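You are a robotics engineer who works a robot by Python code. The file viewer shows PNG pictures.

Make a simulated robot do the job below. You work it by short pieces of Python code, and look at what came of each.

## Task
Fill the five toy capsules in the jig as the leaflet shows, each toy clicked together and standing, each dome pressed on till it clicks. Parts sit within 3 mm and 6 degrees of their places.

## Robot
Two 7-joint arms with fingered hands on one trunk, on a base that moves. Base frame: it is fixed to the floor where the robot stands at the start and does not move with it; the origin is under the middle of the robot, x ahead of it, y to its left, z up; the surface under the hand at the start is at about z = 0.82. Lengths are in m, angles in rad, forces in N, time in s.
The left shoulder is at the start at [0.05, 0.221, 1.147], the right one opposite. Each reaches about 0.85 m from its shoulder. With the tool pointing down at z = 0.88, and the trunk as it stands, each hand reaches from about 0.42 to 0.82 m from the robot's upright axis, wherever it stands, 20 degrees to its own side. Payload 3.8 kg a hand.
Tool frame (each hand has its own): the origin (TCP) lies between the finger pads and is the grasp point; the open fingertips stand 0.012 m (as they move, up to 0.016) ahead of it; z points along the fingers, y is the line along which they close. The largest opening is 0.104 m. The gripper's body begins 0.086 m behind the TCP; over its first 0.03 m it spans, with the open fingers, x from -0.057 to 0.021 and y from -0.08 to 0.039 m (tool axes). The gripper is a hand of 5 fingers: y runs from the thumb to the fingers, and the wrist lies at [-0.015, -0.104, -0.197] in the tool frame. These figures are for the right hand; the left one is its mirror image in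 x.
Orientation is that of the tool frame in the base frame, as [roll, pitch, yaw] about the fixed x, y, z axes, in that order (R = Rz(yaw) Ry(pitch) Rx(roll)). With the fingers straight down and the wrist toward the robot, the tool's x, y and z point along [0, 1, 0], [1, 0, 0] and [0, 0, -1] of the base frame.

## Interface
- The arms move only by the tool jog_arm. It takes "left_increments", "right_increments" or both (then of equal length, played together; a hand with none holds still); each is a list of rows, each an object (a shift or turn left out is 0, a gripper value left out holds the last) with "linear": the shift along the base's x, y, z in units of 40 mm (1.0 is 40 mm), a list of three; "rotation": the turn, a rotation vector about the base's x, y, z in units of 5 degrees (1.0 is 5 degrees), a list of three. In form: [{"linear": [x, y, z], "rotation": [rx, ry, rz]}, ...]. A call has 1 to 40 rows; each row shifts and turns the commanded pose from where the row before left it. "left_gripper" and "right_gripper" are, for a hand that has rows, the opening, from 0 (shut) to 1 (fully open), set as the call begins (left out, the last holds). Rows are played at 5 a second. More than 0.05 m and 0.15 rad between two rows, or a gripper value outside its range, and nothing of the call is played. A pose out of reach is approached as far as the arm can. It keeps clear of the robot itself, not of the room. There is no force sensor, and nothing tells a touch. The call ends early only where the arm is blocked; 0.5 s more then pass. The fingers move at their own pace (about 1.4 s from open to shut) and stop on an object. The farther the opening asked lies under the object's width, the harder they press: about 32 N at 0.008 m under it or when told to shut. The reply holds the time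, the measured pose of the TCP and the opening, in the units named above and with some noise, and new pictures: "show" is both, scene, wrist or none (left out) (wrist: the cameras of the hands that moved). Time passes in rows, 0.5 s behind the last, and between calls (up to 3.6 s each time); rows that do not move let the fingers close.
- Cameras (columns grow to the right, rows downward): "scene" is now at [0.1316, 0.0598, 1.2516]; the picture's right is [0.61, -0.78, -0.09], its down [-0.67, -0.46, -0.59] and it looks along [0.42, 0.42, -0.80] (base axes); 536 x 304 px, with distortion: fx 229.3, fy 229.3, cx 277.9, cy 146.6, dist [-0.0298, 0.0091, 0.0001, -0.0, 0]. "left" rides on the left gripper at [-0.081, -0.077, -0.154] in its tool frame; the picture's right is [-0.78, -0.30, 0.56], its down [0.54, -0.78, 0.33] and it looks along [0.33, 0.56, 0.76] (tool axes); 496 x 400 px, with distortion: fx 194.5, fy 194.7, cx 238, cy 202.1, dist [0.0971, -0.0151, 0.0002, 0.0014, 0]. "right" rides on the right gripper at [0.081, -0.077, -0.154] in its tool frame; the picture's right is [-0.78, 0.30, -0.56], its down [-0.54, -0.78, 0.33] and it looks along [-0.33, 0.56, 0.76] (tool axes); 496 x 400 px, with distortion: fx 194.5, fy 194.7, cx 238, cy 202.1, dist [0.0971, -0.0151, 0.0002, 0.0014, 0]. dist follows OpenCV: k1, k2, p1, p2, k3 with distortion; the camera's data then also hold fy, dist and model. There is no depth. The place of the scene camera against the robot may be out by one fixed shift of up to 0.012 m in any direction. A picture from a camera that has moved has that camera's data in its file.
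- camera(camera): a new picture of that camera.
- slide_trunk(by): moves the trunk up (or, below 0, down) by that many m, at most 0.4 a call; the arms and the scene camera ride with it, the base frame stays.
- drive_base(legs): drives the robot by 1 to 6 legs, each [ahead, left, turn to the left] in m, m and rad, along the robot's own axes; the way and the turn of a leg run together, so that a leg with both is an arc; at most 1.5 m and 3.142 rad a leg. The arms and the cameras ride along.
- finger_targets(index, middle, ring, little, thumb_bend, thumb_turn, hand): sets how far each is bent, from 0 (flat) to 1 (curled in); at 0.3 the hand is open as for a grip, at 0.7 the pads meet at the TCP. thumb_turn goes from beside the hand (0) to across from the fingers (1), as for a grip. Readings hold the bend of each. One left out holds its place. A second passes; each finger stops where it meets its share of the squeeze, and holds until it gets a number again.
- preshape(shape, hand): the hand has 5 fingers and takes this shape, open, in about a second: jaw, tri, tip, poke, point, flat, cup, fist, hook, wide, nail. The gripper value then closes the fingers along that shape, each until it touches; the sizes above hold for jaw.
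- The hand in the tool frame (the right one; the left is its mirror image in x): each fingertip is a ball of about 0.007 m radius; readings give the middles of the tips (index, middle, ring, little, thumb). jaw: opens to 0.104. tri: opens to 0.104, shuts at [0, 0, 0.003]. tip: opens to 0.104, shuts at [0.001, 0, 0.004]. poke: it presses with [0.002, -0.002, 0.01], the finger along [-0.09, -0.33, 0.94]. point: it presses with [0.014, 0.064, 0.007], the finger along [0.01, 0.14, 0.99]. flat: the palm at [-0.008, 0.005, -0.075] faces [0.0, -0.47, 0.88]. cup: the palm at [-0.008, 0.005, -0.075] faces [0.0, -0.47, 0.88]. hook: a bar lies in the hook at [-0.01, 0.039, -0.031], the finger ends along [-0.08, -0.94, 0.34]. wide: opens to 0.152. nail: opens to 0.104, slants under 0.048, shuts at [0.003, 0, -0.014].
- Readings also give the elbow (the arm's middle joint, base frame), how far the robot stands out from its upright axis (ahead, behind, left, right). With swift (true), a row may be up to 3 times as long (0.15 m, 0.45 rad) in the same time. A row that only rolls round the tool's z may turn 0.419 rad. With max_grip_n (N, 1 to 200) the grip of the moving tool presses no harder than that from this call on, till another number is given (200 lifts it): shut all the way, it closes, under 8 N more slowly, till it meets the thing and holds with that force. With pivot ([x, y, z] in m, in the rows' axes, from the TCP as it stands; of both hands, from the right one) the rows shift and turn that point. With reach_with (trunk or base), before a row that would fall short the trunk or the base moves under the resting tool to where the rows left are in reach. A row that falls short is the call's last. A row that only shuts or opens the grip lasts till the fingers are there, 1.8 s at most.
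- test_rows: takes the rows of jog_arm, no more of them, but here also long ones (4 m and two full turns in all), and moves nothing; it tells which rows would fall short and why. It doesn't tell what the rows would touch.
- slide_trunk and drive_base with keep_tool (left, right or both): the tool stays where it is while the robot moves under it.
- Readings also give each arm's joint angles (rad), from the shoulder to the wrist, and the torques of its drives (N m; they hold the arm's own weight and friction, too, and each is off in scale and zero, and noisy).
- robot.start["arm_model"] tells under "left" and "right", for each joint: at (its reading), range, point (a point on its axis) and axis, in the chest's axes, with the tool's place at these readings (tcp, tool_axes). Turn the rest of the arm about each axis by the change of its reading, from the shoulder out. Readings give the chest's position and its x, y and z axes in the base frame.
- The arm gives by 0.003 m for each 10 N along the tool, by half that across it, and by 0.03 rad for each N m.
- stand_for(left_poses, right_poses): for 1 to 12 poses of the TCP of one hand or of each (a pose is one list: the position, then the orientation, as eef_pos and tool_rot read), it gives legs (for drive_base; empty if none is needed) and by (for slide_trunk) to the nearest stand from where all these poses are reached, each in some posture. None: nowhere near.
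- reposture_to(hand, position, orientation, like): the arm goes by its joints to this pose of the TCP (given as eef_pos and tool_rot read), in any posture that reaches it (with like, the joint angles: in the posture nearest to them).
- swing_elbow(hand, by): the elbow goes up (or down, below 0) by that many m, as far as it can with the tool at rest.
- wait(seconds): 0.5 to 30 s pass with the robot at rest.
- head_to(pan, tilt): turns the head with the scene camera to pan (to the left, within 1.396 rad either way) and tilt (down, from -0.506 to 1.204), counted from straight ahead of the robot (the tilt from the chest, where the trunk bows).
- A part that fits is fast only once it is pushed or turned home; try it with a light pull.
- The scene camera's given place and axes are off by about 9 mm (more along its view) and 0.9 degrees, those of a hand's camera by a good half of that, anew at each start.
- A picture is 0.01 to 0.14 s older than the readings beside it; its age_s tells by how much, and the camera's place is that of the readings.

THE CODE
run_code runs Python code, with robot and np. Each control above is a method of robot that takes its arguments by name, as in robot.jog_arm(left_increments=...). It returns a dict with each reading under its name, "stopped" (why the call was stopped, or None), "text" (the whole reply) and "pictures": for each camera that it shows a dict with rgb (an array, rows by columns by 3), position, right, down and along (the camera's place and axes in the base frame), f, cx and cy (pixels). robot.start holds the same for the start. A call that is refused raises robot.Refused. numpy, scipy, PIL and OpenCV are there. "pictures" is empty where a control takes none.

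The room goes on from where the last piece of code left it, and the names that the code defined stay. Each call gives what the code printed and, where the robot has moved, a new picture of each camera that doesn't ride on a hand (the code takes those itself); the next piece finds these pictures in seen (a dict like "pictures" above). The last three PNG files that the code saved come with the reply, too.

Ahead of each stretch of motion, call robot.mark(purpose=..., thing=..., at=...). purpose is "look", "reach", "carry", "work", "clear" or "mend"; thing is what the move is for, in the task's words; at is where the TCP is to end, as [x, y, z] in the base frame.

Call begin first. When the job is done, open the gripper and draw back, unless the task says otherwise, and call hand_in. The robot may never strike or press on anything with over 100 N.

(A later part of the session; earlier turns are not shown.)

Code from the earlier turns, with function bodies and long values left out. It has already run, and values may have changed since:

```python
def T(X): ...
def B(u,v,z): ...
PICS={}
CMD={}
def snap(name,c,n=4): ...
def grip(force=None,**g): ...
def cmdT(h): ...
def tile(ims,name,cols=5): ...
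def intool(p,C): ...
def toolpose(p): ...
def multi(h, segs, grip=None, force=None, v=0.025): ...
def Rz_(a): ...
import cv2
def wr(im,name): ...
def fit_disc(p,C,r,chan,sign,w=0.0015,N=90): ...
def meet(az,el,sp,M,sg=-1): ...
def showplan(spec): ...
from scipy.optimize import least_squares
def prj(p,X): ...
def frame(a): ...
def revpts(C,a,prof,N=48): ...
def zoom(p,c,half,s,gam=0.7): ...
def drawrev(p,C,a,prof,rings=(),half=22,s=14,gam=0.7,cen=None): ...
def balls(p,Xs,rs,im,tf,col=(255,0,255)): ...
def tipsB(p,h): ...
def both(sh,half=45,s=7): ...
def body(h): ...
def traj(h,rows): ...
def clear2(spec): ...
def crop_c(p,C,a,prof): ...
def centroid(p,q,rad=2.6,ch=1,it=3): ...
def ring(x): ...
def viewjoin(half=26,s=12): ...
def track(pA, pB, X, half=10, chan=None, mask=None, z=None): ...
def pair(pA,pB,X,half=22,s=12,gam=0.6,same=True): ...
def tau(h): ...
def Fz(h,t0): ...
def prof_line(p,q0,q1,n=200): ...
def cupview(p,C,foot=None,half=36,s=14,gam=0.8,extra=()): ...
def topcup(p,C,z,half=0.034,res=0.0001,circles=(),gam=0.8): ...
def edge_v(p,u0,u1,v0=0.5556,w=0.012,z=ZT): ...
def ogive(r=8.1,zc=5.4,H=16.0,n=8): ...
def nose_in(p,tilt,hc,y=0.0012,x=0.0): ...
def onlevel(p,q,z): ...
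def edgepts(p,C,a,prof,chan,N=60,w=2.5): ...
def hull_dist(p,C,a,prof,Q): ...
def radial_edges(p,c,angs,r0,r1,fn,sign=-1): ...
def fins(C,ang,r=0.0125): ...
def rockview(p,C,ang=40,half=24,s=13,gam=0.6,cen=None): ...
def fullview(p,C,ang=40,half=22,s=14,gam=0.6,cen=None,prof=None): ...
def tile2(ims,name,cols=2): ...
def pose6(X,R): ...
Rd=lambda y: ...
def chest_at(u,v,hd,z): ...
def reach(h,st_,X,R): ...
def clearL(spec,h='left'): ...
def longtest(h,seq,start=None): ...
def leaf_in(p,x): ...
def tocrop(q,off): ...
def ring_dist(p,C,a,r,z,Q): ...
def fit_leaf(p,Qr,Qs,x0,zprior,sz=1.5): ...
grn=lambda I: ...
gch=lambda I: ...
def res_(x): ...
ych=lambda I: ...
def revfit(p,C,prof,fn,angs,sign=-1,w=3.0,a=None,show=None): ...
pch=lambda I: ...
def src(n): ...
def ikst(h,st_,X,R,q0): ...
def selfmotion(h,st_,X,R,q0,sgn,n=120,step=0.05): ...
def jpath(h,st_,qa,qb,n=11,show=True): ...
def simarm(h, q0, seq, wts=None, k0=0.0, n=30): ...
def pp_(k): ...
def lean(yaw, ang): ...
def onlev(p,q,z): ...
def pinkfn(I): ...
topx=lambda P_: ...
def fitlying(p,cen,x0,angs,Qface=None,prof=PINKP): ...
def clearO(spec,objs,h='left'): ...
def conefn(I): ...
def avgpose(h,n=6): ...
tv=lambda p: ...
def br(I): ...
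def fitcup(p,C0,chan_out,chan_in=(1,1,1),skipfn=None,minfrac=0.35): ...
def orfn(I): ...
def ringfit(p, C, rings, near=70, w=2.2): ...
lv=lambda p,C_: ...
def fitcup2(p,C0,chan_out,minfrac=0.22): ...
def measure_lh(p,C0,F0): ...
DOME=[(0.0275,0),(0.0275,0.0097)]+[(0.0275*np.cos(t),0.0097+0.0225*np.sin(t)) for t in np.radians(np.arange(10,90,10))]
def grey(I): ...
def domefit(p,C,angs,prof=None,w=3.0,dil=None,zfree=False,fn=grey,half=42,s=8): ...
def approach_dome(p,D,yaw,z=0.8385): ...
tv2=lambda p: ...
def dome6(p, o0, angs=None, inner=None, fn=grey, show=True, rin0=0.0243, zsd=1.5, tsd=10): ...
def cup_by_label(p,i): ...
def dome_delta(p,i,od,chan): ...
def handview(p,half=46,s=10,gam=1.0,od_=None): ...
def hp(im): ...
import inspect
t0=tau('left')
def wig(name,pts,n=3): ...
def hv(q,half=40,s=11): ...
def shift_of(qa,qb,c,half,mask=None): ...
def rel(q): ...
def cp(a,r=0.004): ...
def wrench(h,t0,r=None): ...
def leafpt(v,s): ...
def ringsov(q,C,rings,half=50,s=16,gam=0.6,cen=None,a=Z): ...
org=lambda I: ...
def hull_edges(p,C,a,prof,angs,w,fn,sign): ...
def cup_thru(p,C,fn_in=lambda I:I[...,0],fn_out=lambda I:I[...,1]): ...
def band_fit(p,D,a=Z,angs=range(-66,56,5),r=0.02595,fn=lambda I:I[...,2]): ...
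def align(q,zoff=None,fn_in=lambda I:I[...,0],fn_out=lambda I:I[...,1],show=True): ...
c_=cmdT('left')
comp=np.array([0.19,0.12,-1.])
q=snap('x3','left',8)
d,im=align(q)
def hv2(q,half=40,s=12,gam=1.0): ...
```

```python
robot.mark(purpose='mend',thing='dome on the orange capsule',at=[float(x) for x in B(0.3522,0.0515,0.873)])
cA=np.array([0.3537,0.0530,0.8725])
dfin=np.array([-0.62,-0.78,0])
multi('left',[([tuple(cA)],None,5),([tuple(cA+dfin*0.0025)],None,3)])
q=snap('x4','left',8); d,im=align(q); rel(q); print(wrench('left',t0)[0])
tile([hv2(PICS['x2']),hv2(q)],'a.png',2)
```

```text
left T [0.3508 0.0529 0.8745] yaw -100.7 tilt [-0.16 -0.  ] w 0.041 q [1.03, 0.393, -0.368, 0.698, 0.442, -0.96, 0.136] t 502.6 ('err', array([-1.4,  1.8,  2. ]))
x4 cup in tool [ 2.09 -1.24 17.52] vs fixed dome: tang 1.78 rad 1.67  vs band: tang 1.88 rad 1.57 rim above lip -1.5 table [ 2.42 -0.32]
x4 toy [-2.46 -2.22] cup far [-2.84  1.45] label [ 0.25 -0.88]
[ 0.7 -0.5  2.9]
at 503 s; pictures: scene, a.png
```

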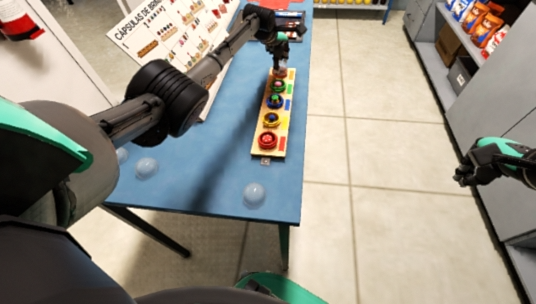

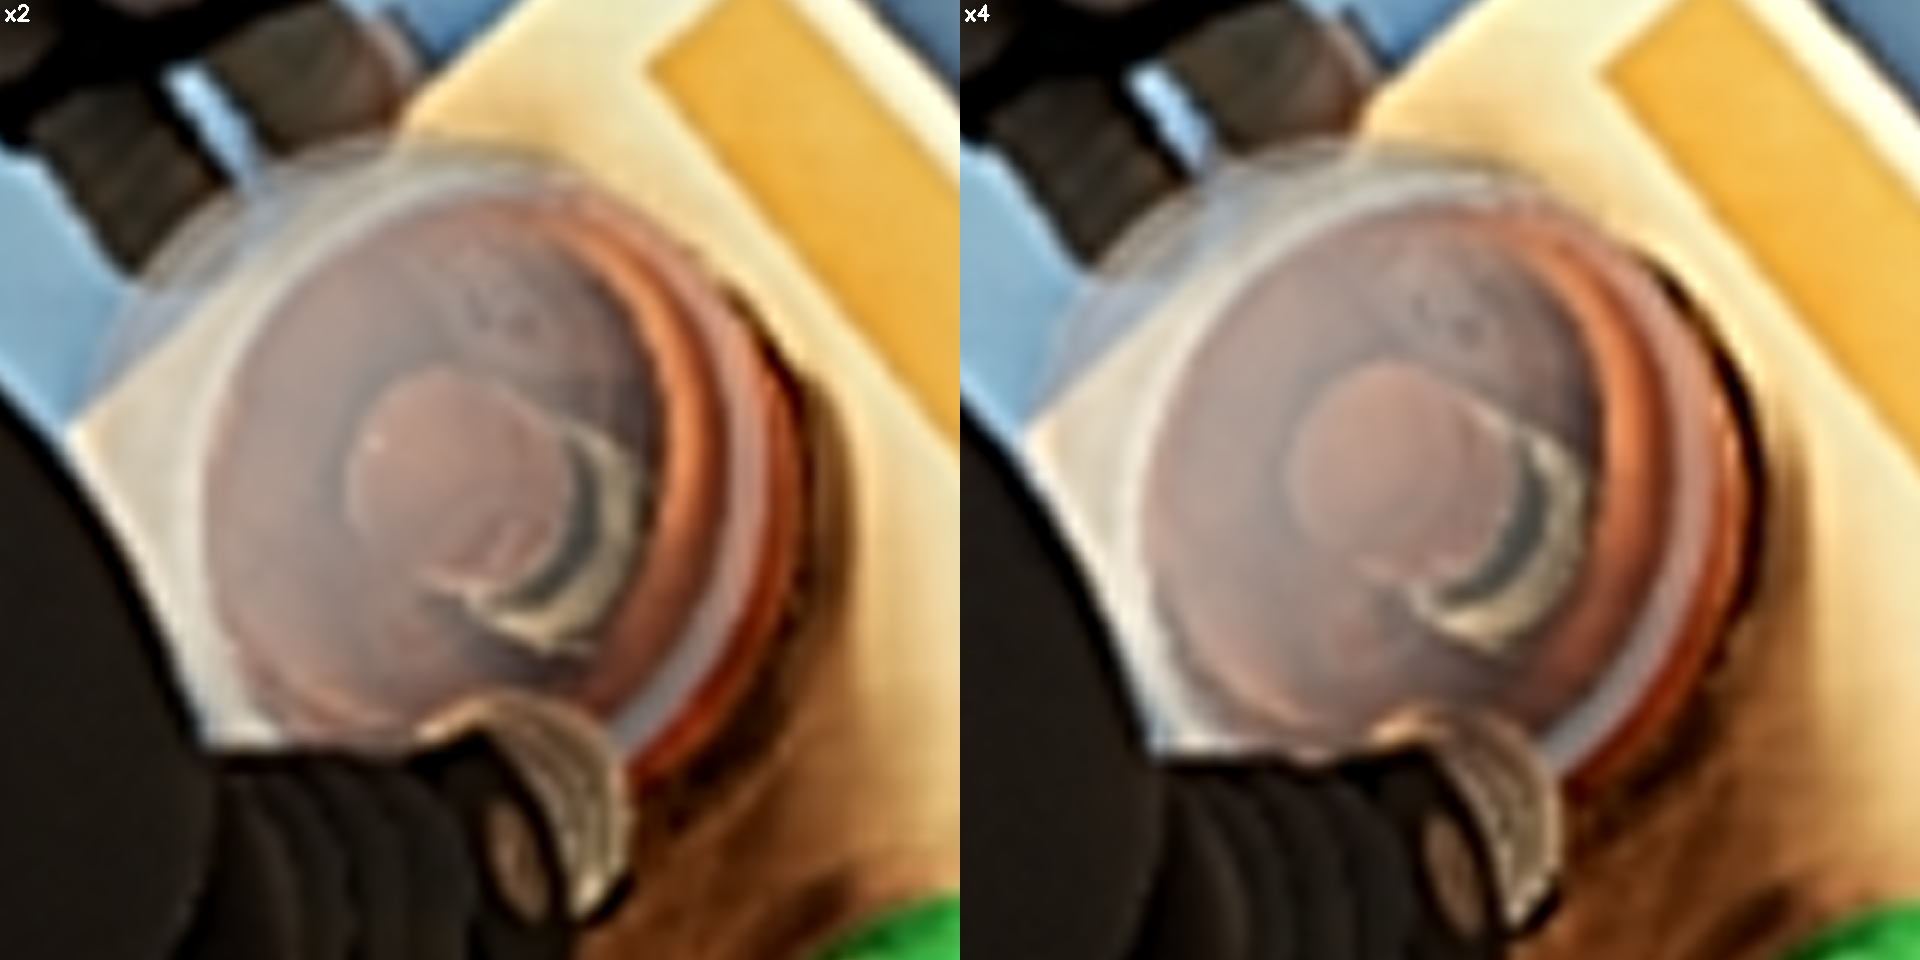

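```python
names=list(PICS.keys())
for n in names[names.index('n2'):names.index('d1a')]:
    q=PICS[n]
    if q['cam']!='left' or 'r' not in q: continue
    r=q['r']; print(n,r['time_s'],T(np.array(r['left_eef_pos'])),r['left_grip_width'],r['left_joint torques'])
```

```text
n2 339.6 [0.709  0.4651 0.8357] 0.0307 [0.75, 7.11, 6.78, 2.97, 0.03, 0.66, -0.07]
n3 341.2 [0.7242 0.4666 0.8356] 0.0307 [0.18, 7.28, 6.85, 2.83, 0.18, 0.61, -0.06]
n4 343.1 [0.7248 0.4659 0.8355] 0.0173 [0.69, 7.37, 6.48, 3.34, 0.11, 0.56, -0.01]
n5 347.0 [0.8142 0.4757 0.8368] 0.0173 [-1.24, 6.0, 6.56, 3.13, -0.04, 0.86, 0.06]
n6 348.0 [0.8135 0.4771 0.8315] 0.0173 [-1.5, 5.33, 6.65, 3.56, -0.07, 0.78, 0.0]
n7 350.1 [0.8132 0.4767 0.832 ] 0.0304 [-1.43, 5.9, 6.24, 3.04, -0.08, 0.81, 0.02]
n8 353.5 [0.8115 0.4763 0.8673] 0.0978 [1.07, 8.12, 8.18, 1.69, 0.45, 0.33, -0.01]
n9 355.5 [0.8136 0.4744 0.8341] 0.0316 [1.18, 9.52, 8.28, 1.82, 0.43, 0.37, 0.02]
na 356.4 [0.8131 0.474  0.8324] 0.0322 [1.42, 8.61, 8.06, 1.24, 0.37, 0.39, -0.04]
nb 357.8 [0.8131 0.4742 0.8326] 0.0151 [0.58, 8.78, 7.69, 2.05, 0.44, 0.31, 0.0]
nc 359.9 [0.8167 0.4423 0.8449] 0.0137 [1.68, 10.4, 8.24, 1.55, 0.3, 0.43, 0.11]
nd 362.5 [0.8235 0.3969 0.8728] 0.0137 [4.3, 11.52, 8.2, 1.41, 0.29, 0.44, 0.06]
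ne 363.9 [0.8178 0.3951 0.8565] 0.0137 [4.1, 11.32, 8.8, 1.38, 0.34, 0.46, -0.04]
ne2 363.9 [0.8178 0.3951 0.8565] 0.0137 [4.1, 11.32, 8.8, 1.38, 0.34, 0.46, -0.04]
nf 365.4 [0.8186 0.394  0.8508] 0.0137 [4.29, 11.97, 8.0, 1.0, 0.45, 0.42, 0.0]
ng 366.1 [0.8191 0.3951 0.8499] 0.0137 [4.34, 11.52, 8.07, 0.53, 0.33, 0.37, -0.08]
nh 368.6 [0.8185 0.395  0.8671] 0.0261 [3.75, 12.28, 8.41, 0.57, 0.38, 0.24, -0.05]
ni 371.4 [0.8192 0.3947 0.8581] 0.0045 [3.15, 12.03, 7.45, 0.65, 0.32, 0.16, -0.01]
nj 373.1 [0.8178 0.3959 0.8561] 0.0046 [2.71, 10.95, 7.4, 1.14, 0.21, 0.16, -0.06]
nk 374.3 [0.8175 0.3948 0.8559] 0.0049 [1.93, 9.83, 5.67, 0.7, 0.07, 0.14, -0.08]
nl 376.0 [0.8183 0.3953 0.8551] 0.0019 [-2.06, 7.28, 0.65, -0.81, -0.56, -0.47, -0.08]
nm 378.7 [0.8182 0.397  0.8597] 0.0289 [4.23, 11.91, 8.48, 0.91, 0.37, 0.41, 0.02]
nn 379.8 [0.8155 0.3973 0.8473] 0.0292 [4.22, 11.33, 8.11, 0.84, 0.42, 0.4, -0.07]
no 381.5 [0.8144 0.3978 0.8481] 0.0168 [4.21, 11.42, 7.72, 0.38, 0.41, 0.4, 0.02]
np 382.6 [0.8148 0.3981 0.8573] 0.0158 [3.95, 12.26, 8.55, 0.99, 0.4, 0.36, 0.02]
q1 389.6 [0.3556 0.1277 0.8971] 0.0162 [15.79, 0.59, 4.05, 4.44, -0.26, 0.62, 0.0]
q2 391.5 [0.3501 0.1257 0.8663] 0.0162 [16.25, -0.28, 3.75, 4.45, -0.19, 0.64, -0.03]
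q3 393.0 [0.3507 0.1262 0.8663] 0.0162 [16.23, -0.35, 3.91, 4.15, -0.21, 0.58, -0.03]
q4 394.3 [0.3497 0.1269 0.867 ] 0.023 [15.3, 0.39, 3.82, 4.2, -0.12, 0.4, -0.06]
q5 395.9 [0.3583 0.1275 0.901 ] 0.0316 [16.54, 0.59, 4.29, 4.54, -0.12, 0.45, -0.07]
r1 400.1 [0.7409 0.5286 0.8623] 0.0306 [0.53, 8.58, 7.25, 1.42, 0.58, 0.14, 0.03]
r2 401.6 [0.7402 0.5292 0.8337] 0.029 [0.14, 8.55, 7.37, 1.9, 0.65, 0.02, 0.01]
r3 402.3 [0.7402 0.5301 0.8324] 0.029 [0.44, 8.11, 7.4, 1.68, 0.58, 0.05, -0.05]
r4 403.8 [0.7399 0.5297 0.8323] 0.0115 [-0.16, 8.35, 6.62, 1.08, 0.2, 0.14, -0.03]
r5 406.5 [0.7005 0.526  0.8386] 0.0116 [0.82, 6.86, 7.17, 2.0, 0.58, 0.14, 0.03]
r6 410.6 [0.5022 0.5021 0.8685] 0.0116 [1.99, 5.45, 6.23, 2.5, 0.28, 0.5, 0.0]
r7 412.2 [0.4987 0.503  0.855 ] 0.0111 [2.21, 6.24, 6.43, 2.99, 0.32, 0.49, 0.01]
r8 414.0 [0.4987 0.5015 0.8494] 0.0103 [2.01, 6.37, 5.21, 2.41, 0.19, 0.37, 0.06]
r9 416.1 [0.4984 0.5024 0.8631] 0.022 [1.76, 6.47, 5.77, 2.7, 0.28, 0.43, -0.01]
ra 418.9 [0.4997 0.5014 0.8553] 0.002 [0.41, 6.09, 3.79, 1.46, 0.05, 0.03, 0.01]
rb 420.3 [0.4996 0.5011 0.8541] 0.0039 [-0.15, 5.79, 2.55, -0.04, -0.22, -0.04, -0.07]
rc 421.4 [0.5001 0.5014 0.8534] 0.0039 [-2.17, 4.83, 1.21, -0.66, -0.42, -0.48, -0.12]
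rd 425.1 [0.5009 0.5019 0.8567] 0.0272 [2.38, 6.05, 5.69, 2.8, 0.31, 0.44, 0.01]
re 426.2 [0.4988 0.4982 0.8472] 0.0272 [2.58, 5.99, 5.7, 3.0, 0.28, 0.54, 0.0]
rf 428.2 [0.4997 0.4987 0.8481] 0.0106 [1.82, 6.21, 5.42, 3.01, 0.34, 0.35, -0.05]
rg 429.3 [0.499  0.4987 0.8581] 0.0105 [2.08, 6.51, 5.9, 3.28, 0.38, 0.39, -0.01]
rh 432.6 [0.3936 0.401  0.8984] 0.0123 [3.25, 6.42, 7.14, 2.58, 0.16, 0.62, -0.03]
s1 436.6 [0.3543 0.0518 0.8983] 0.0123 [15.89, 3.67, 3.25, 4.09, -0.19, 0.5, 0.07]
s2 438.7 [0.3525 0.0527 0.8678] 0.0123 [15.58, 3.5, 3.29, 4.82, -0.19, 0.56, 0.0]
s3 440.3 [0.3502 0.0519 0.8636] 0.0124 [16.01, 2.59, 2.98, 4.41, -0.15, 0.49, 0.07]
s4 441.4 [0.3501 0.0518 0.8639] 0.0174 [15.36, 2.97, 2.79, 4.04, -0.09, 0.33, -0.02]
s5 443.3 [0.3599 0.0533 0.9003] 0.0363 [16.34, 3.8, 3.75, 4.28, -0.09, 0.58, -0.03]
s6 445.4 [0.3568 0.0545 0.8732] 0.0025 [15.98, 3.95, 4.08, 4.99, -0.12, 0.48, -0.05]
s7 447.3 [0.356  0.0543 0.8667] 0.0069 [15.58, 2.98, 3.23, 4.26, -0.08, 0.4, -0.04]
s8 448.6 [0.3537 0.054  0.8645] 0.0063 [13.92, 1.67, 2.37, 2.92, 0.08, 0.27, 0.04]
s9 450.1 [0.3475 0.0522 0.8651] 0.0058 [14.32, 2.51, 2.52, 3.37, -0.05, 0.46, -0.04]
sa 452.9 [0.3649 0.057  0.903 ] 0.0066 [15.85, 3.17, 3.22, 4.46, -0.2, 0.51, 0.0]
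sb 452.9 [0.3649 0.057  0.903 ] 0.0066 [15.85, 3.17, 3.22, 4.46, -0.2, 0.51, 0.0]
sc 454.8 [0.3552 0.0589 0.8672] 0.0323 [15.63, 4.14, 3.96, 4.88, -0.12, 0.62, 0.02]
sd 456.7 [0.3543 0.0675 0.8672] 0.0323 [15.61, 3.56, 4.14, 4.4, -0.11, 0.6, -0.01]
se 458.5 [0.3642 0.0662 0.9013] 0.0323 [16.04, 3.47, 4.22, 4.05, -0.11, 0.41, -0.05]
at 503 s; pictures: none, as the robot has not moved
```

```python
c_=cmdT('left')
multi('left',[([(c_[0]-0.0004,c_[1]+0.0002,0.8762)],None,5)])
q=snap('x5','left',8); d,im=align(q); rel(q); print(wrench('left',t0)[0])
tile([hv2(PICS['x4']),hv2(q)],'a.png',2)
```

```text
left T [0.3497 0.0515 0.8756] yaw -100.7 tilt [-0.13  0.08] w 0.041 q [1.033, 0.393, -0.368, 0.703, 0.44, -0.969, 0.14] t 503.9 ('err', array([-2.1,  0.3, -0.6]))
x5 cup in tool [ 1.35 -2.39 18.62] vs fixed dome: tang 2.10 rad 0.34  vs band: tang 2.69 rad 1.24 rim above lip -0.4 table [1.91 0.95]
x5 toy [-1.02 -0.48] cup far [-0.71  1.14] label [0.36 0.58]
[0.5 0.1 0.3]
at 504 s; pictures: scene, a.png
```

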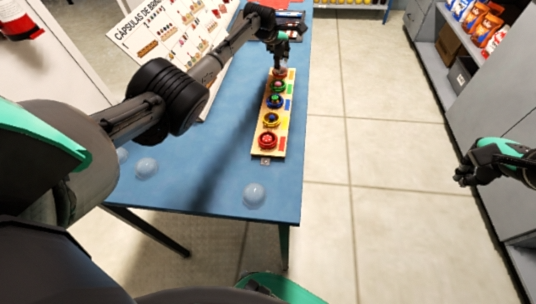

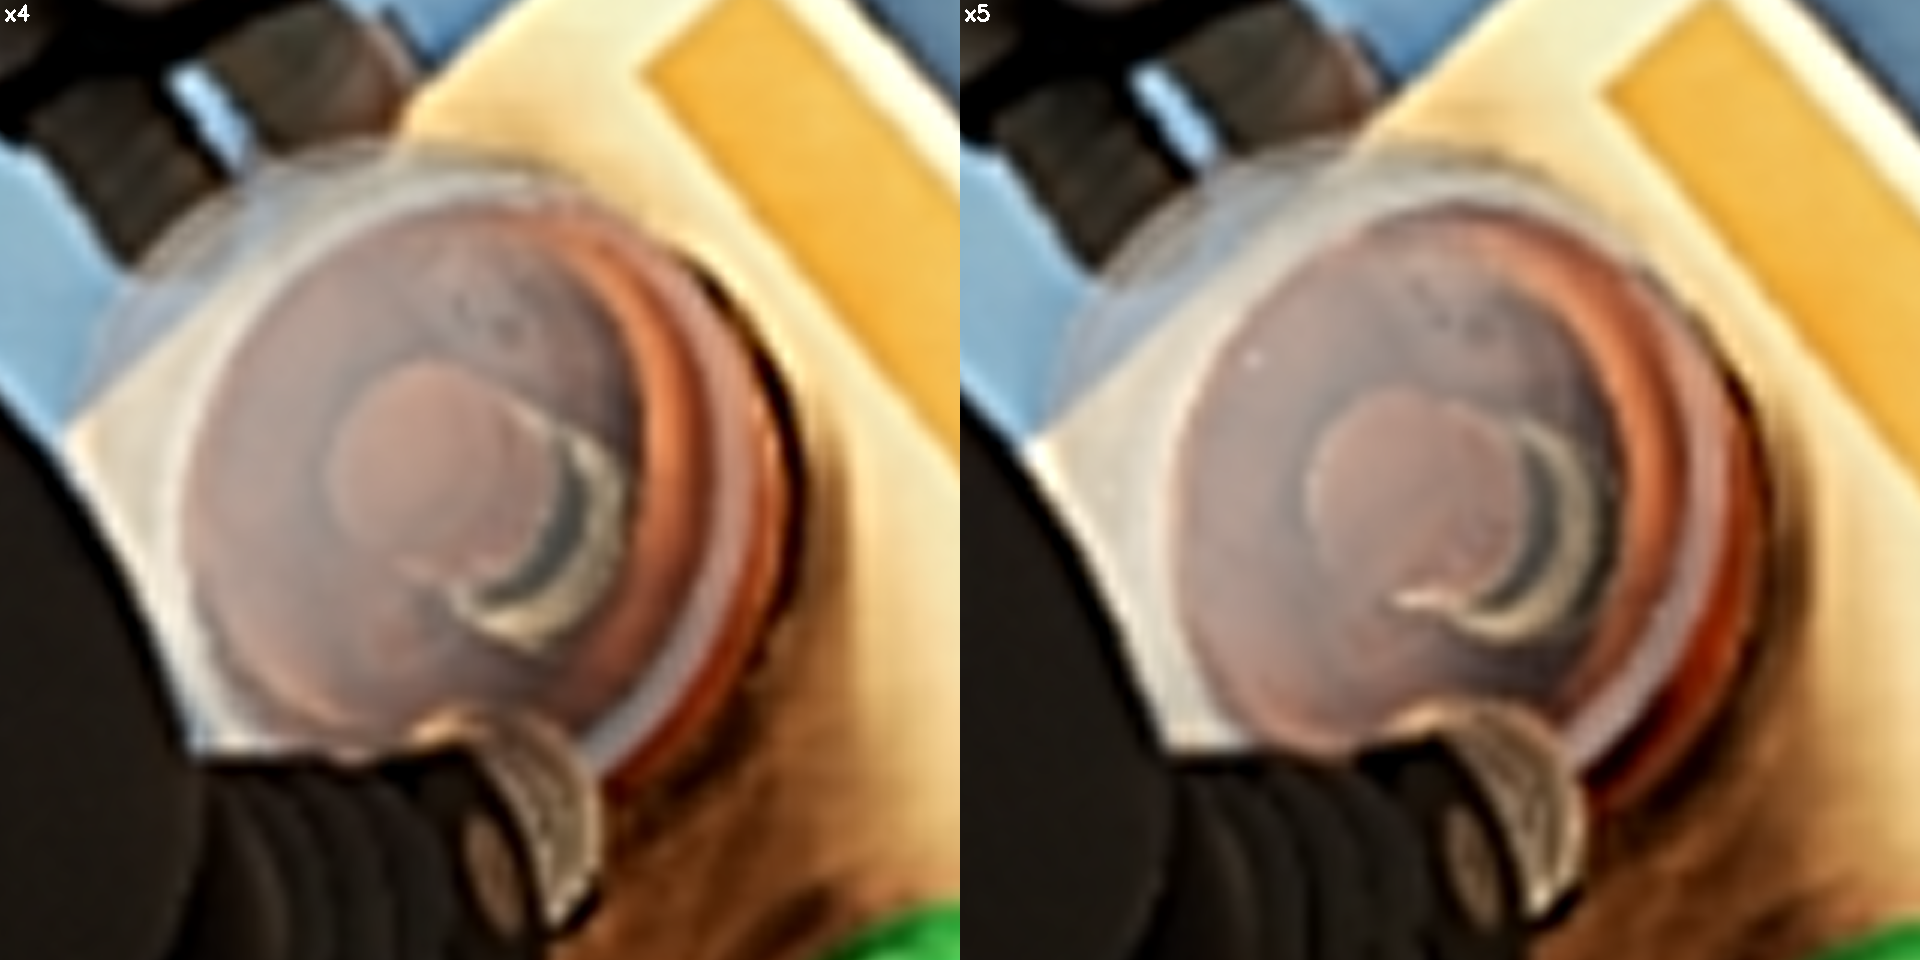

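```python
robot.mark(purpose='mend',thing='dome on the orange capsule',at=[float(x) for x in CMD['left'][0]])
grip(force=4,left=0)
q=snap('x6','left',8); rel(q)
grip(force=4,left=0.58)
q2=snap('x7','left',8); rel(q2)
tile([hv2(q),hv2(q2)],'a.png',2)
```

```text
left T [0.3495 0.0515 0.8755] yaw -100.7 tilt [-0.14  0.08] w 0.0424 q [1.033, 0.393, -0.368, 0.703, 0.44, -0.969, 0.14] t 504.5 ('err', array([-2.2,  0.3, -0.7]))
   tips [[-0.0086, 0.0267, 0.0042], [0.009, 0.0258, 0.0038], [-0.0025, -0.0335, 0.003]]
x6 toy [-1.2  -0.13] cup far [-0.5   1.14] label [0.2  1.05]
left T [0.3495 0.0515 0.8755] yaw -100.7 tilt [-0.14  0.08] w 0.061 q [1.033, 0.393, -0.368, 0.703, 0.44, -0.969, 0.14] t 506.1 ('err', array([-2.2,  0.3, -0.7]))
   tips [[-0.0086, 0.0366, 0.0034], [0.0094, 0.0369, 0.0046], [-0.0005, -0.0396, 0.0037]]
x7 toy [-1.27 -0.26] cup far [-1.09  0.56] label [0.11 1.01]
at 506 s; pictures: scene, a.png
```

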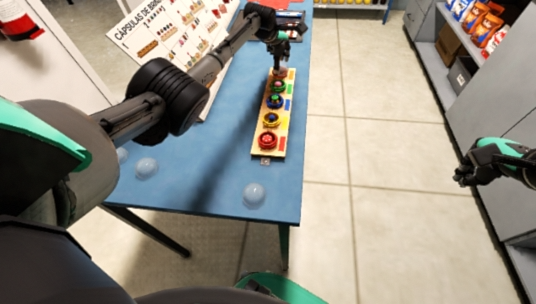

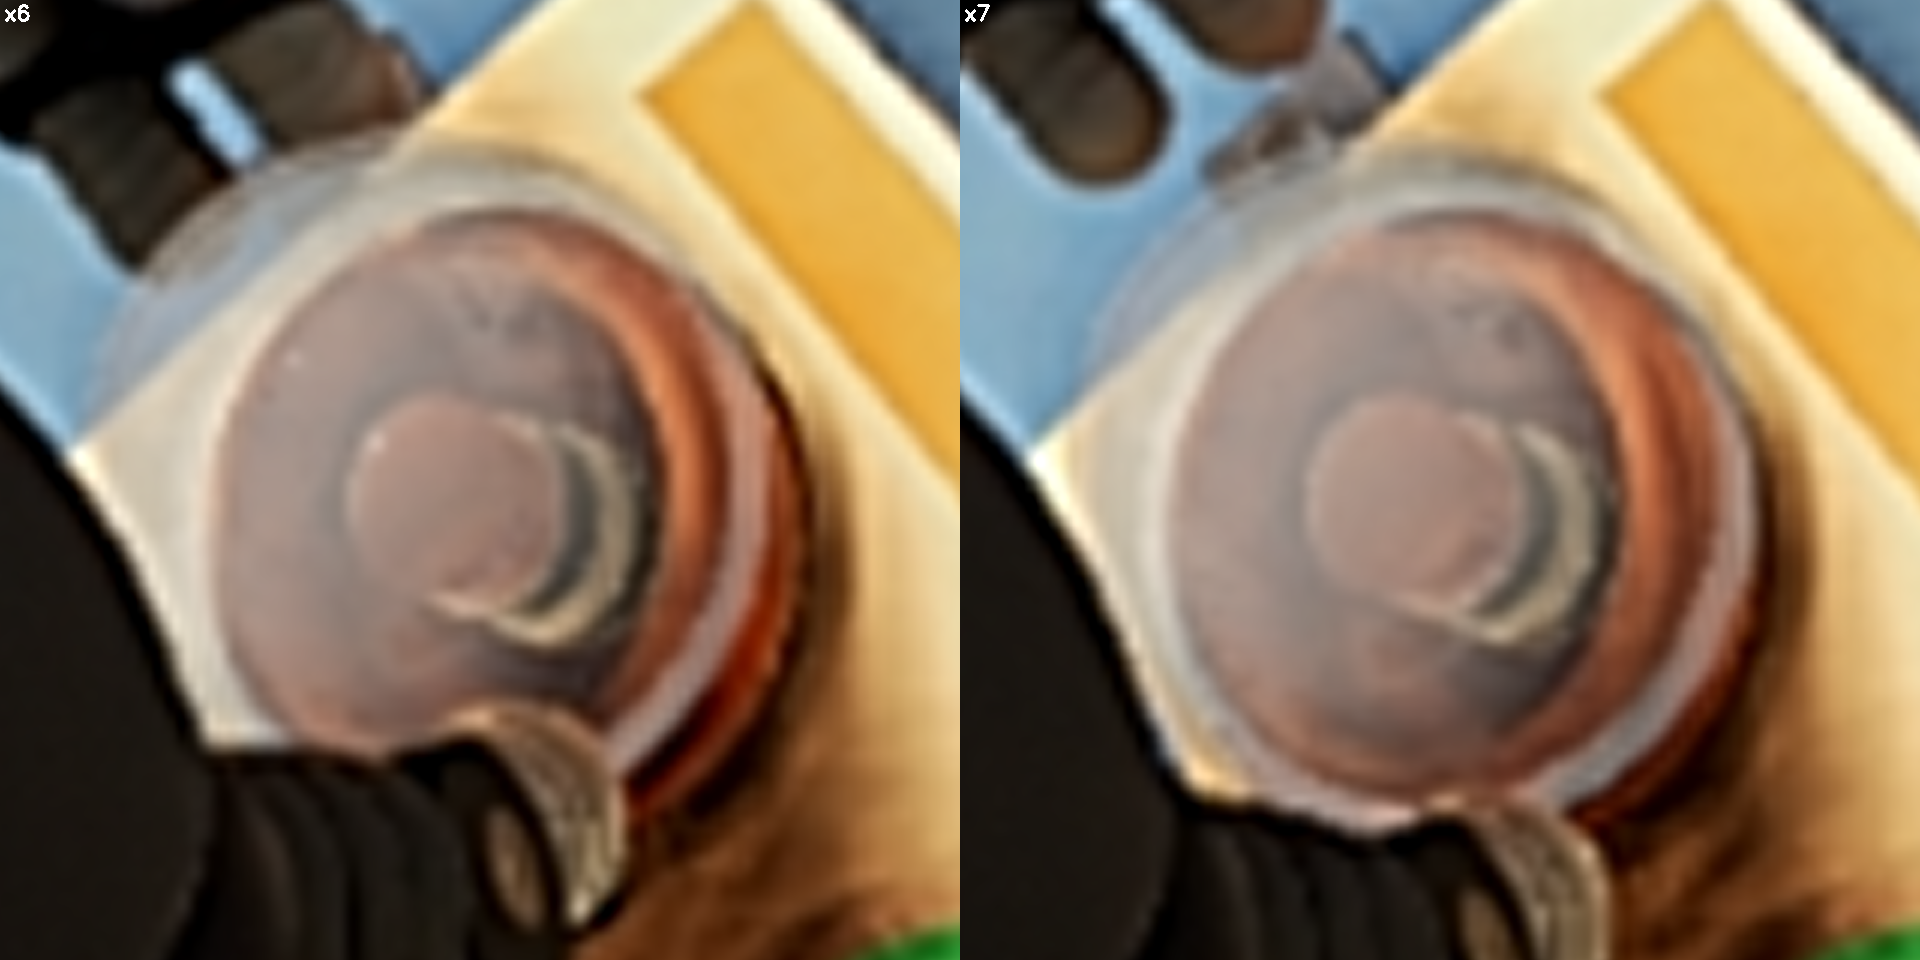

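```python
q=snap('x7b','left',16)
t_,R_t=toolpose(q)
C0=t_+R_t@np.array([0.001,-0.002,0.018]); C0[2]=0.857
C,s_,Q=cup_thru(q,C0); print('cup',T(C),(intool(q,C)*1000).round(2))
c=prj(q,(t_+R_t@np.array([0,0,0.026]))[None])[0]
qq=dict(q); g=q['rgb'].astype(np.float32); qq['rgb']=g+1.2*(g-cv2.GaussianBlur(g,(0,0),1.3))
im=ringsov(qq,C,[(21.2,0),(24.3,0),(24.3,-7),(27.5,-7)],half=40,s=22,gam=1.2,cen=c); wr(im,'a.png')
im2,_=zoom(qq,c,40,22,1.2); wr(im2,'b.png'); print(c)
```

```text
cup [0.3515 0.0539 0.857 ] [ 1.57 -2.66 18.52]
[255.6647 244.1078]
at 506 s; pictures: a.png, b.png
```

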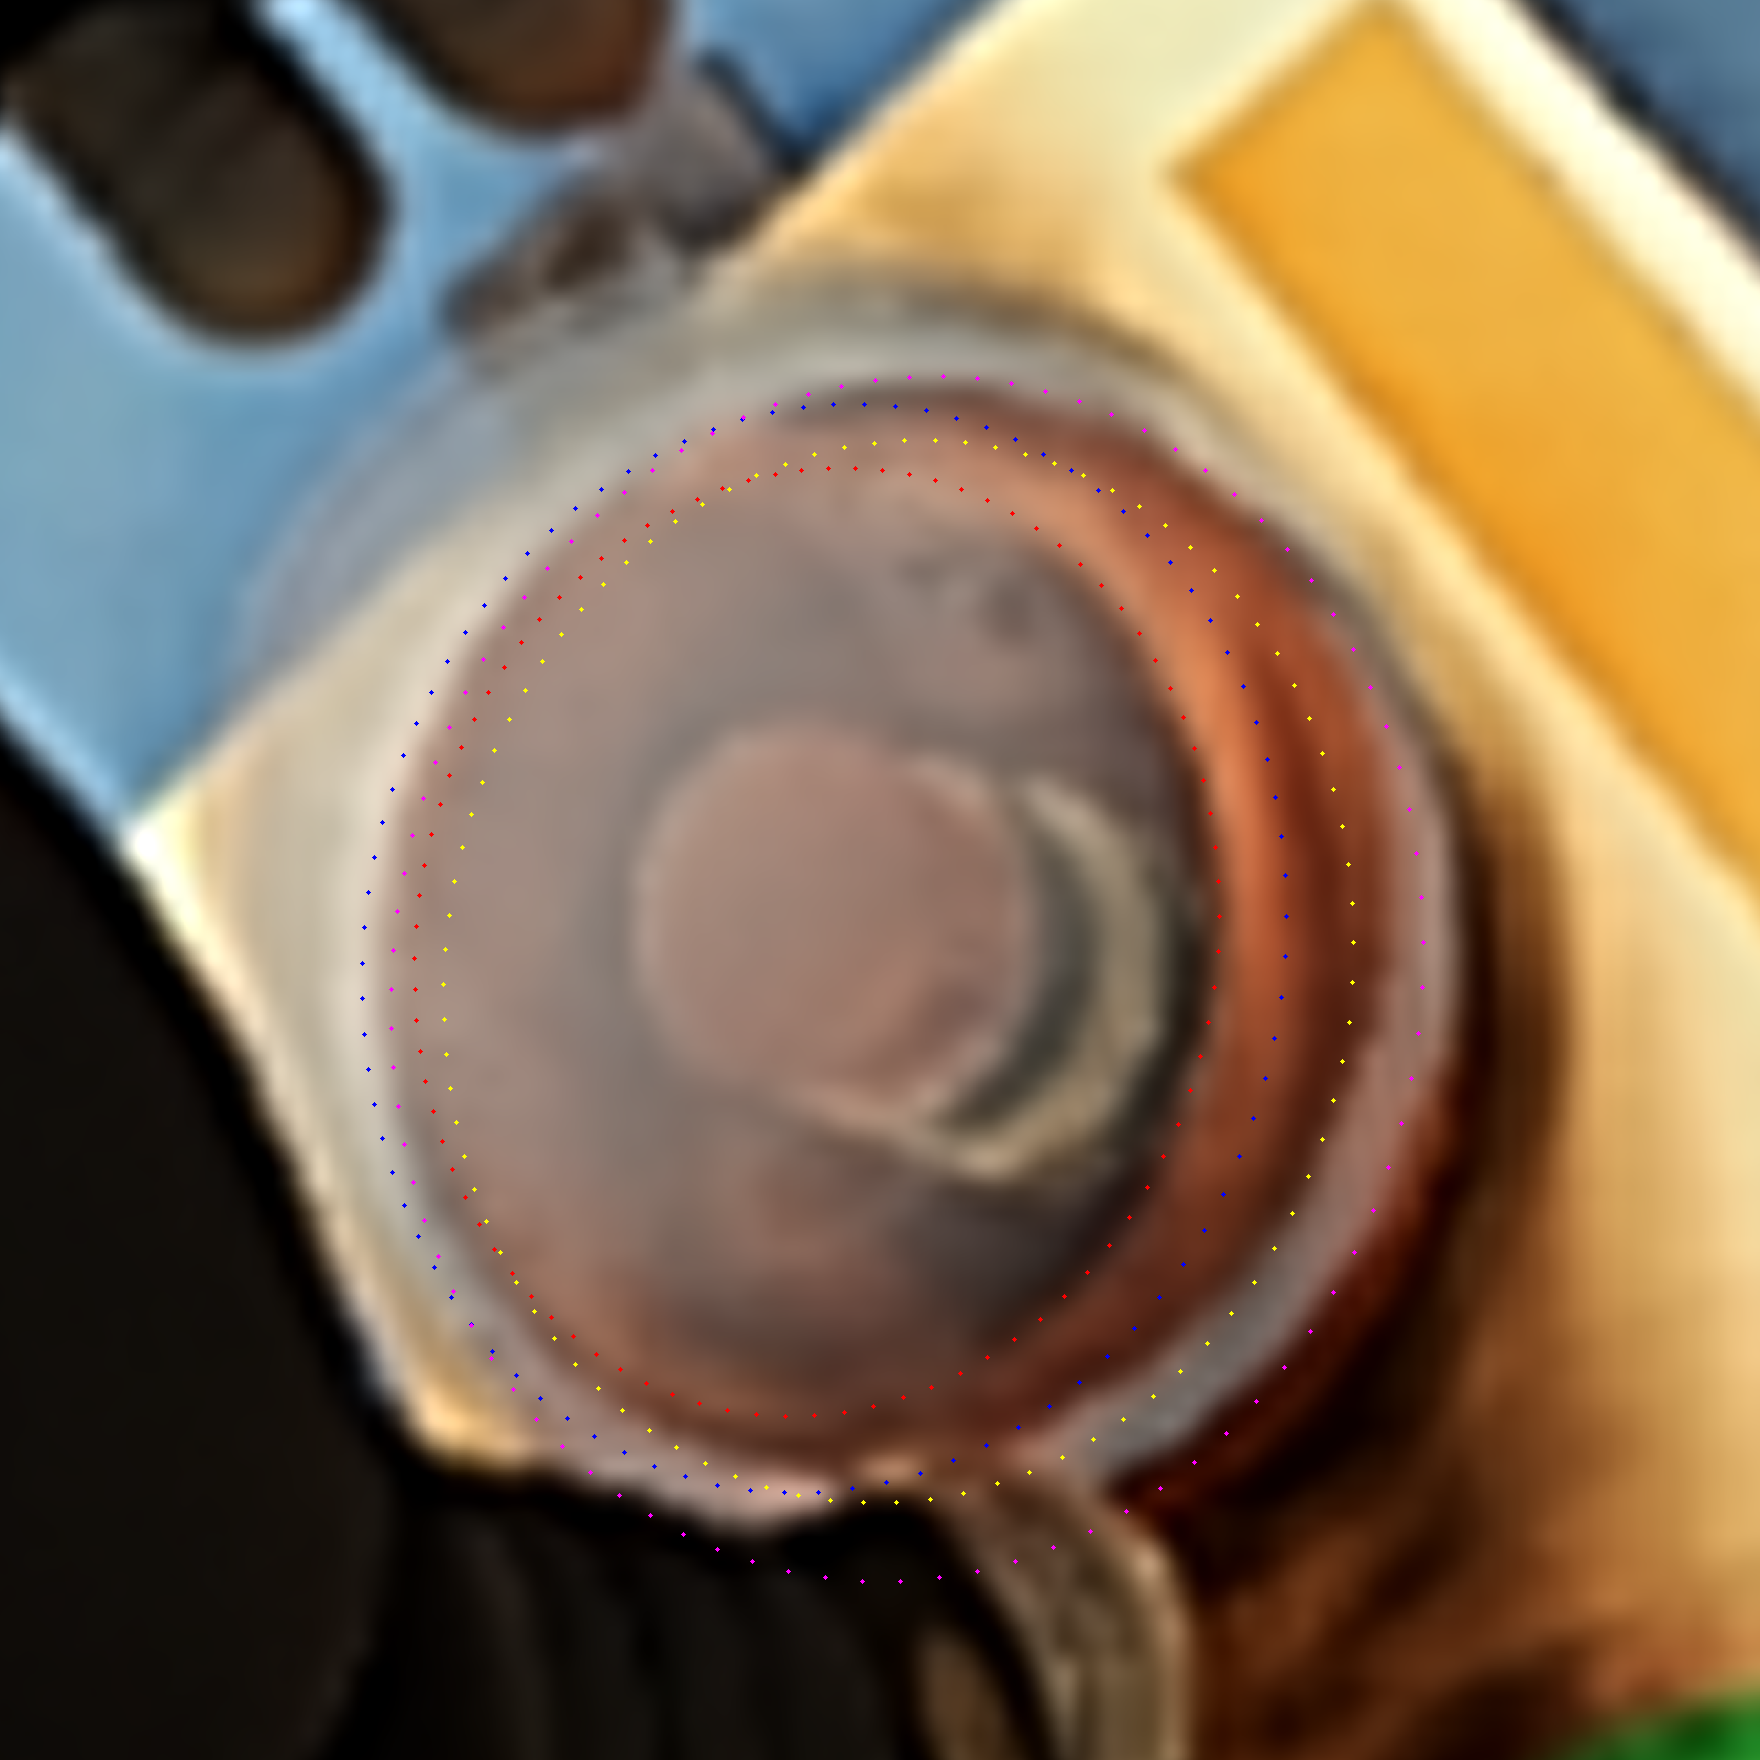

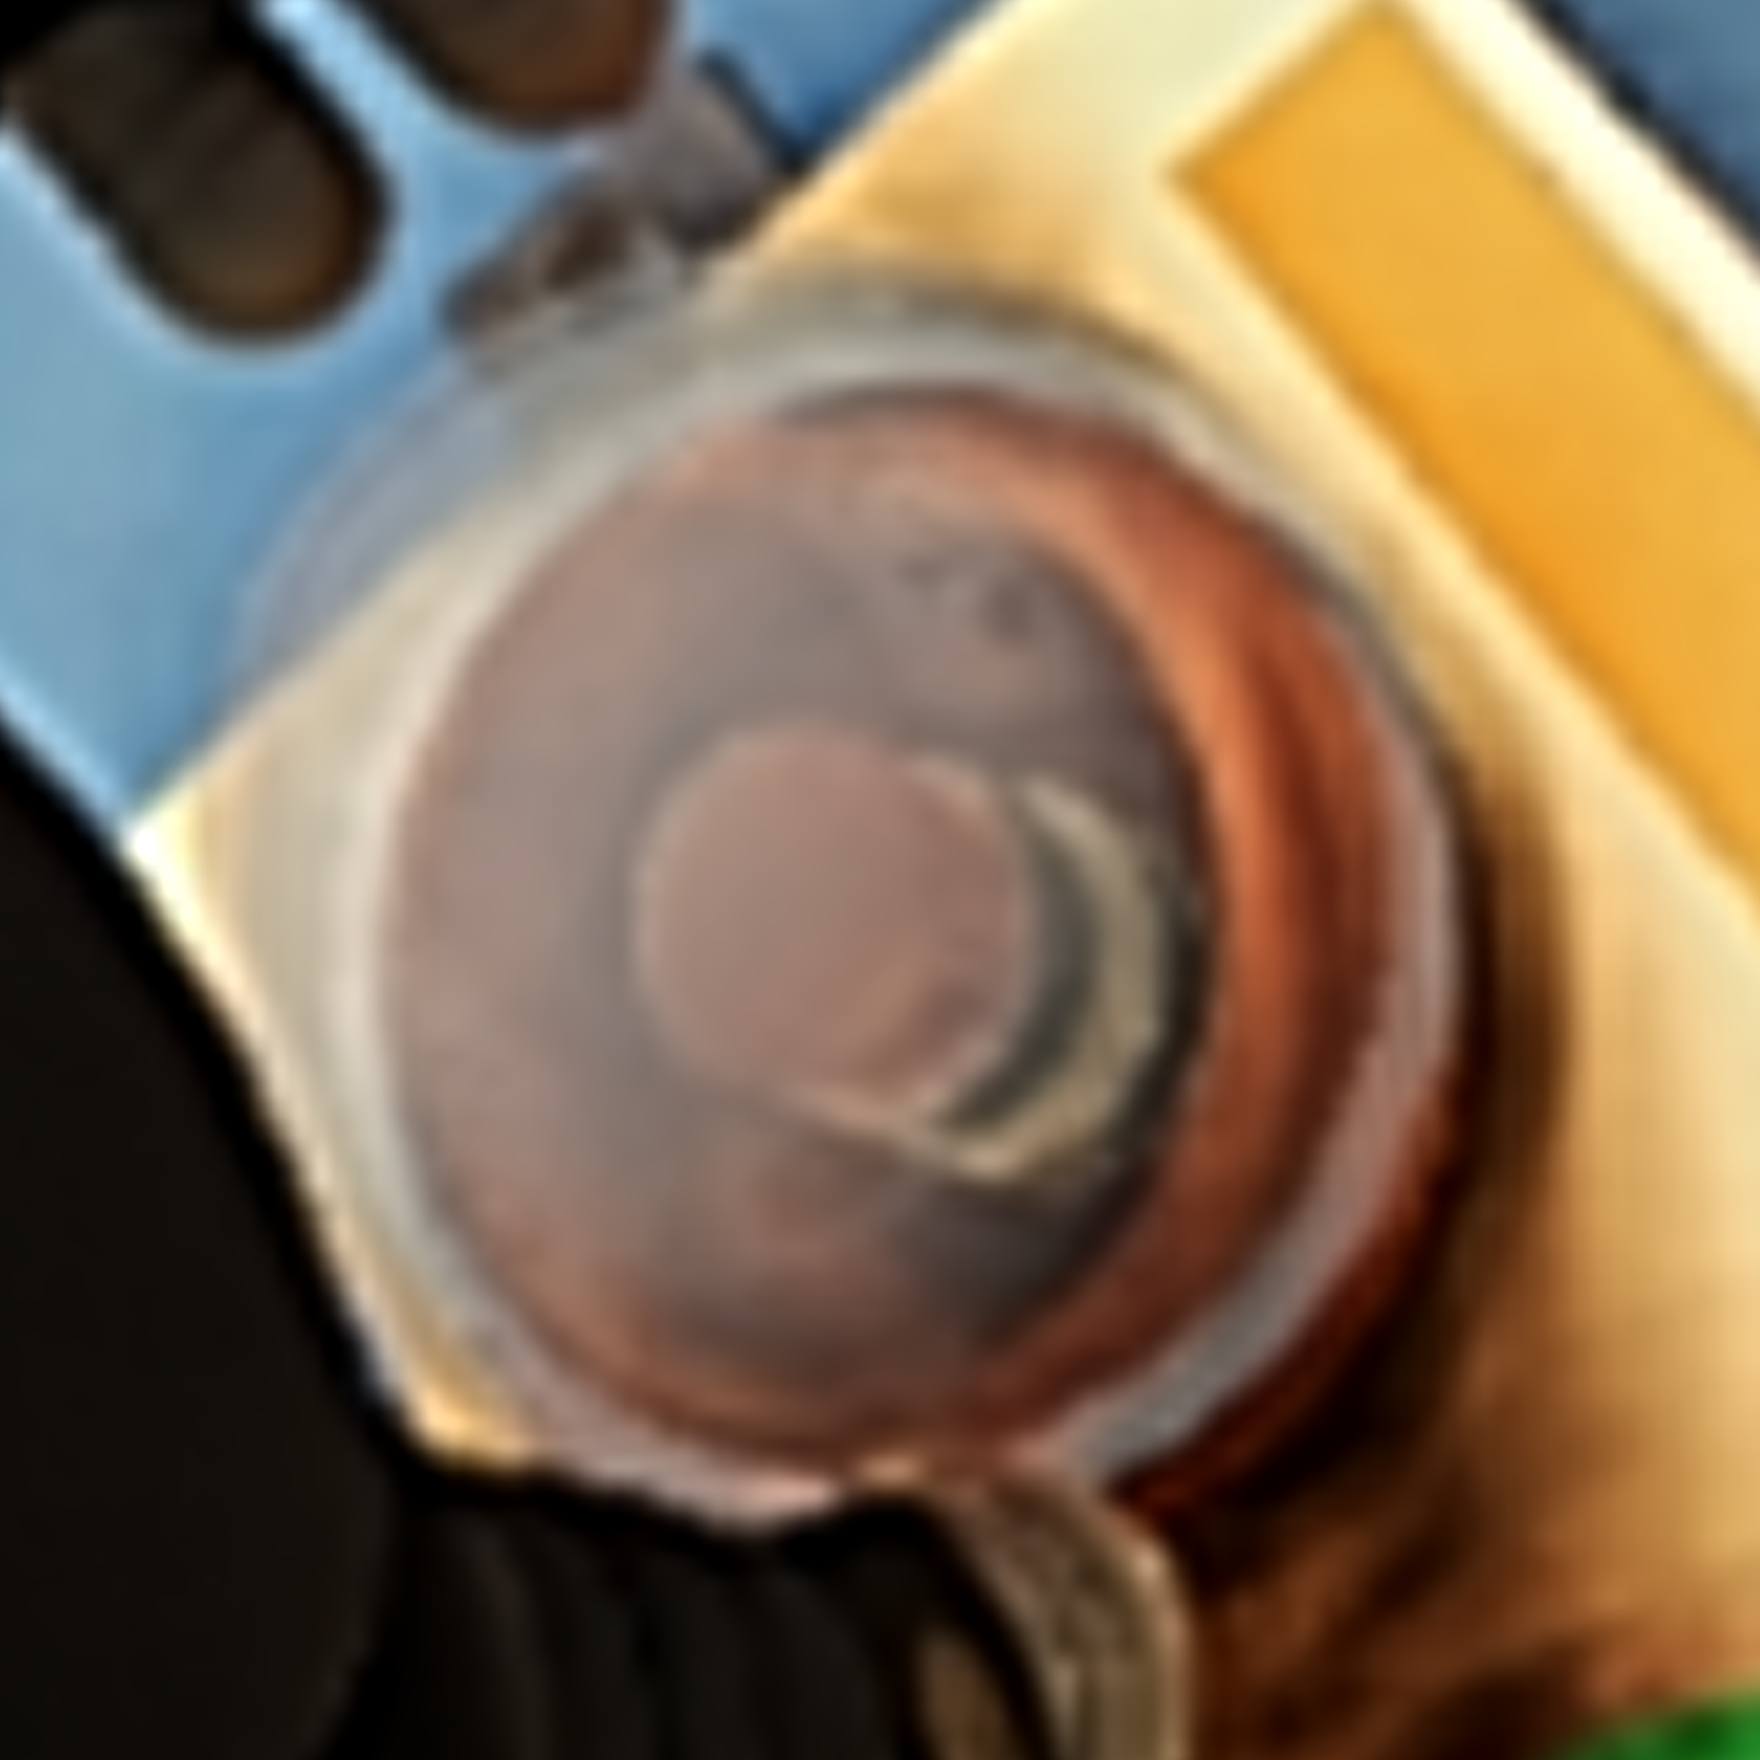

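```python
Pz=np.array([(900,350),(1070,372),(1200,430),(1330,565),(1400,720),(1422,900),(1400,1090),(1312,1270),(1190,1400),(1100,1458),(760,1497),(600,1448),(490,1345),(400,1180),(350,1000)],float)/22-40+c
Ps=np.array([(190,860),(215,680),(270,540),(350,430),(450,345),(700,275),(880,270),(1100,315),(230,1020),(400,1330)],float)/22-40+c
def dpose(x):
    a=B(np.radians(x[3]),np.radians(x[4]),1.); a/=np.linalg.norm(a); return C+B(*x[:3])/1000,a
def f(x):
    D,a=dpose(x); tl=np.hypot(x[3],x[4]); off=np.hypot(x[0],x[1])
    return np.r_[hull_dist(q,D,a,[(0.026,0)],Pz),0.6*hull_dist(q,D,a,DOME,Ps),(x[2]+np.radians(tl)*15)*0.5]
s_=least_squares(f,[-2,-1,-3,-5,-5],jac='3-point',loss='soft_l1',f_scale=0.4); print(s_.x.round(2),s_.fun.round(1))
D,a=dpose(s_.x); print('dome in tool',intool(q,D)*1000,'axis in tool',R_t.T@a)
im=drawrev(qq,D,a,DOME,rings=[DOME[0],(0.0244,0)],half=40,s=14,gam=1.2,cen=c); wr(im,'a.png')
x,im=dome6(PICS['d1e'],[0,-0.001,0.019])
```

```text
[-2.98  0.68 -1.31 -8.34  4.28] [ 0.1  0.3  0.5  0.3  0.  -0.3 -0.1 -0.   0.1  0.2  0.1  0.8  0.4 -0.1  0.2 -0.1  0.   0.2  0.3  0.2 -0.8 -0.7  0.1 -0.9 -0.9  0.6]
dome in tool [-1.4714 -2.7655 19.8373] axis in tool [-0.1575 -0.0466 -0.9864]
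in tool [ 0.09 -1.   19.71] tilt x,y deg [-1.6  0.5] rin 24.36 dil 0.17 rms 0.24 T [0.4631 0.282  0.8338]
at 506 s; pictures: a.png
```

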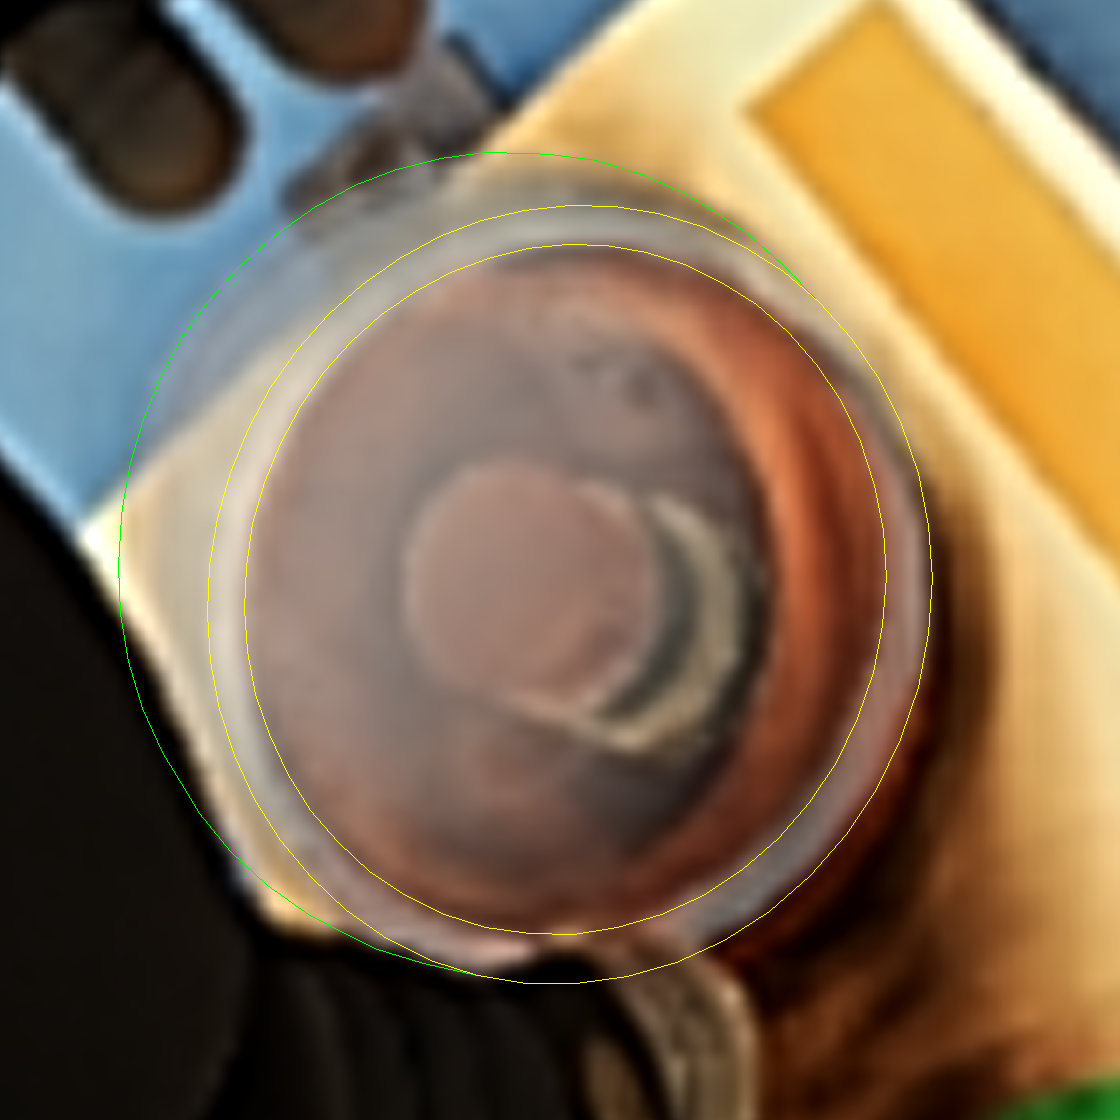

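```python
grip(force=4,left=0)
q=snap('x8','left',8); rel(q)
c_=cmdT('left')
multi('left',[([(c_[0]+0.0005,c_[1],c_[2]+0.0008),(c_[0]+0.0040,c_[1]+0.0002,c_[2]+0.0008)],None,5)])
q2=snap('x9','left',8); rel(q2); print(wrench('left',t0)[0])
tile([hv2(q),hv2(q2)],'a.png',2)
```

```text
left T [0.3495 0.0516 0.8755] yaw -100.7 tilt [-0.14  0.06] w 0.0459 q [1.033, 0.393, -0.368, 0.703, 0.44, -0.969, 0.14] t 507.6 ('err', array([-2.2,  0.3, -0.7]))
   tips [[-0.009, 0.0289, 0.0046], [0.0091, 0.0279, 0.0041], [-0.0007, -0.0334, 0.0029]]
x8 toy [-1.1  -0.59] cup far [0.07 0.23] label [0.14 0.97]
left T [0.355  0.0505 0.8777] yaw -100.8 tilt [-0.14  0.04] w 0.0452 q [1.028, 0.401, -0.365, 0.712, 0.447, -0.974, 0.134] t 509.0 ('err', array([-0.8, -0.9,  0.7]))
x9 toy [ 1.22 -2.58] cup far [0.7  0.45] label [ 3.42 -1.18]
[ 0.2 -0.2  0.6]
at 509 s; pictures: scene, a.png
```

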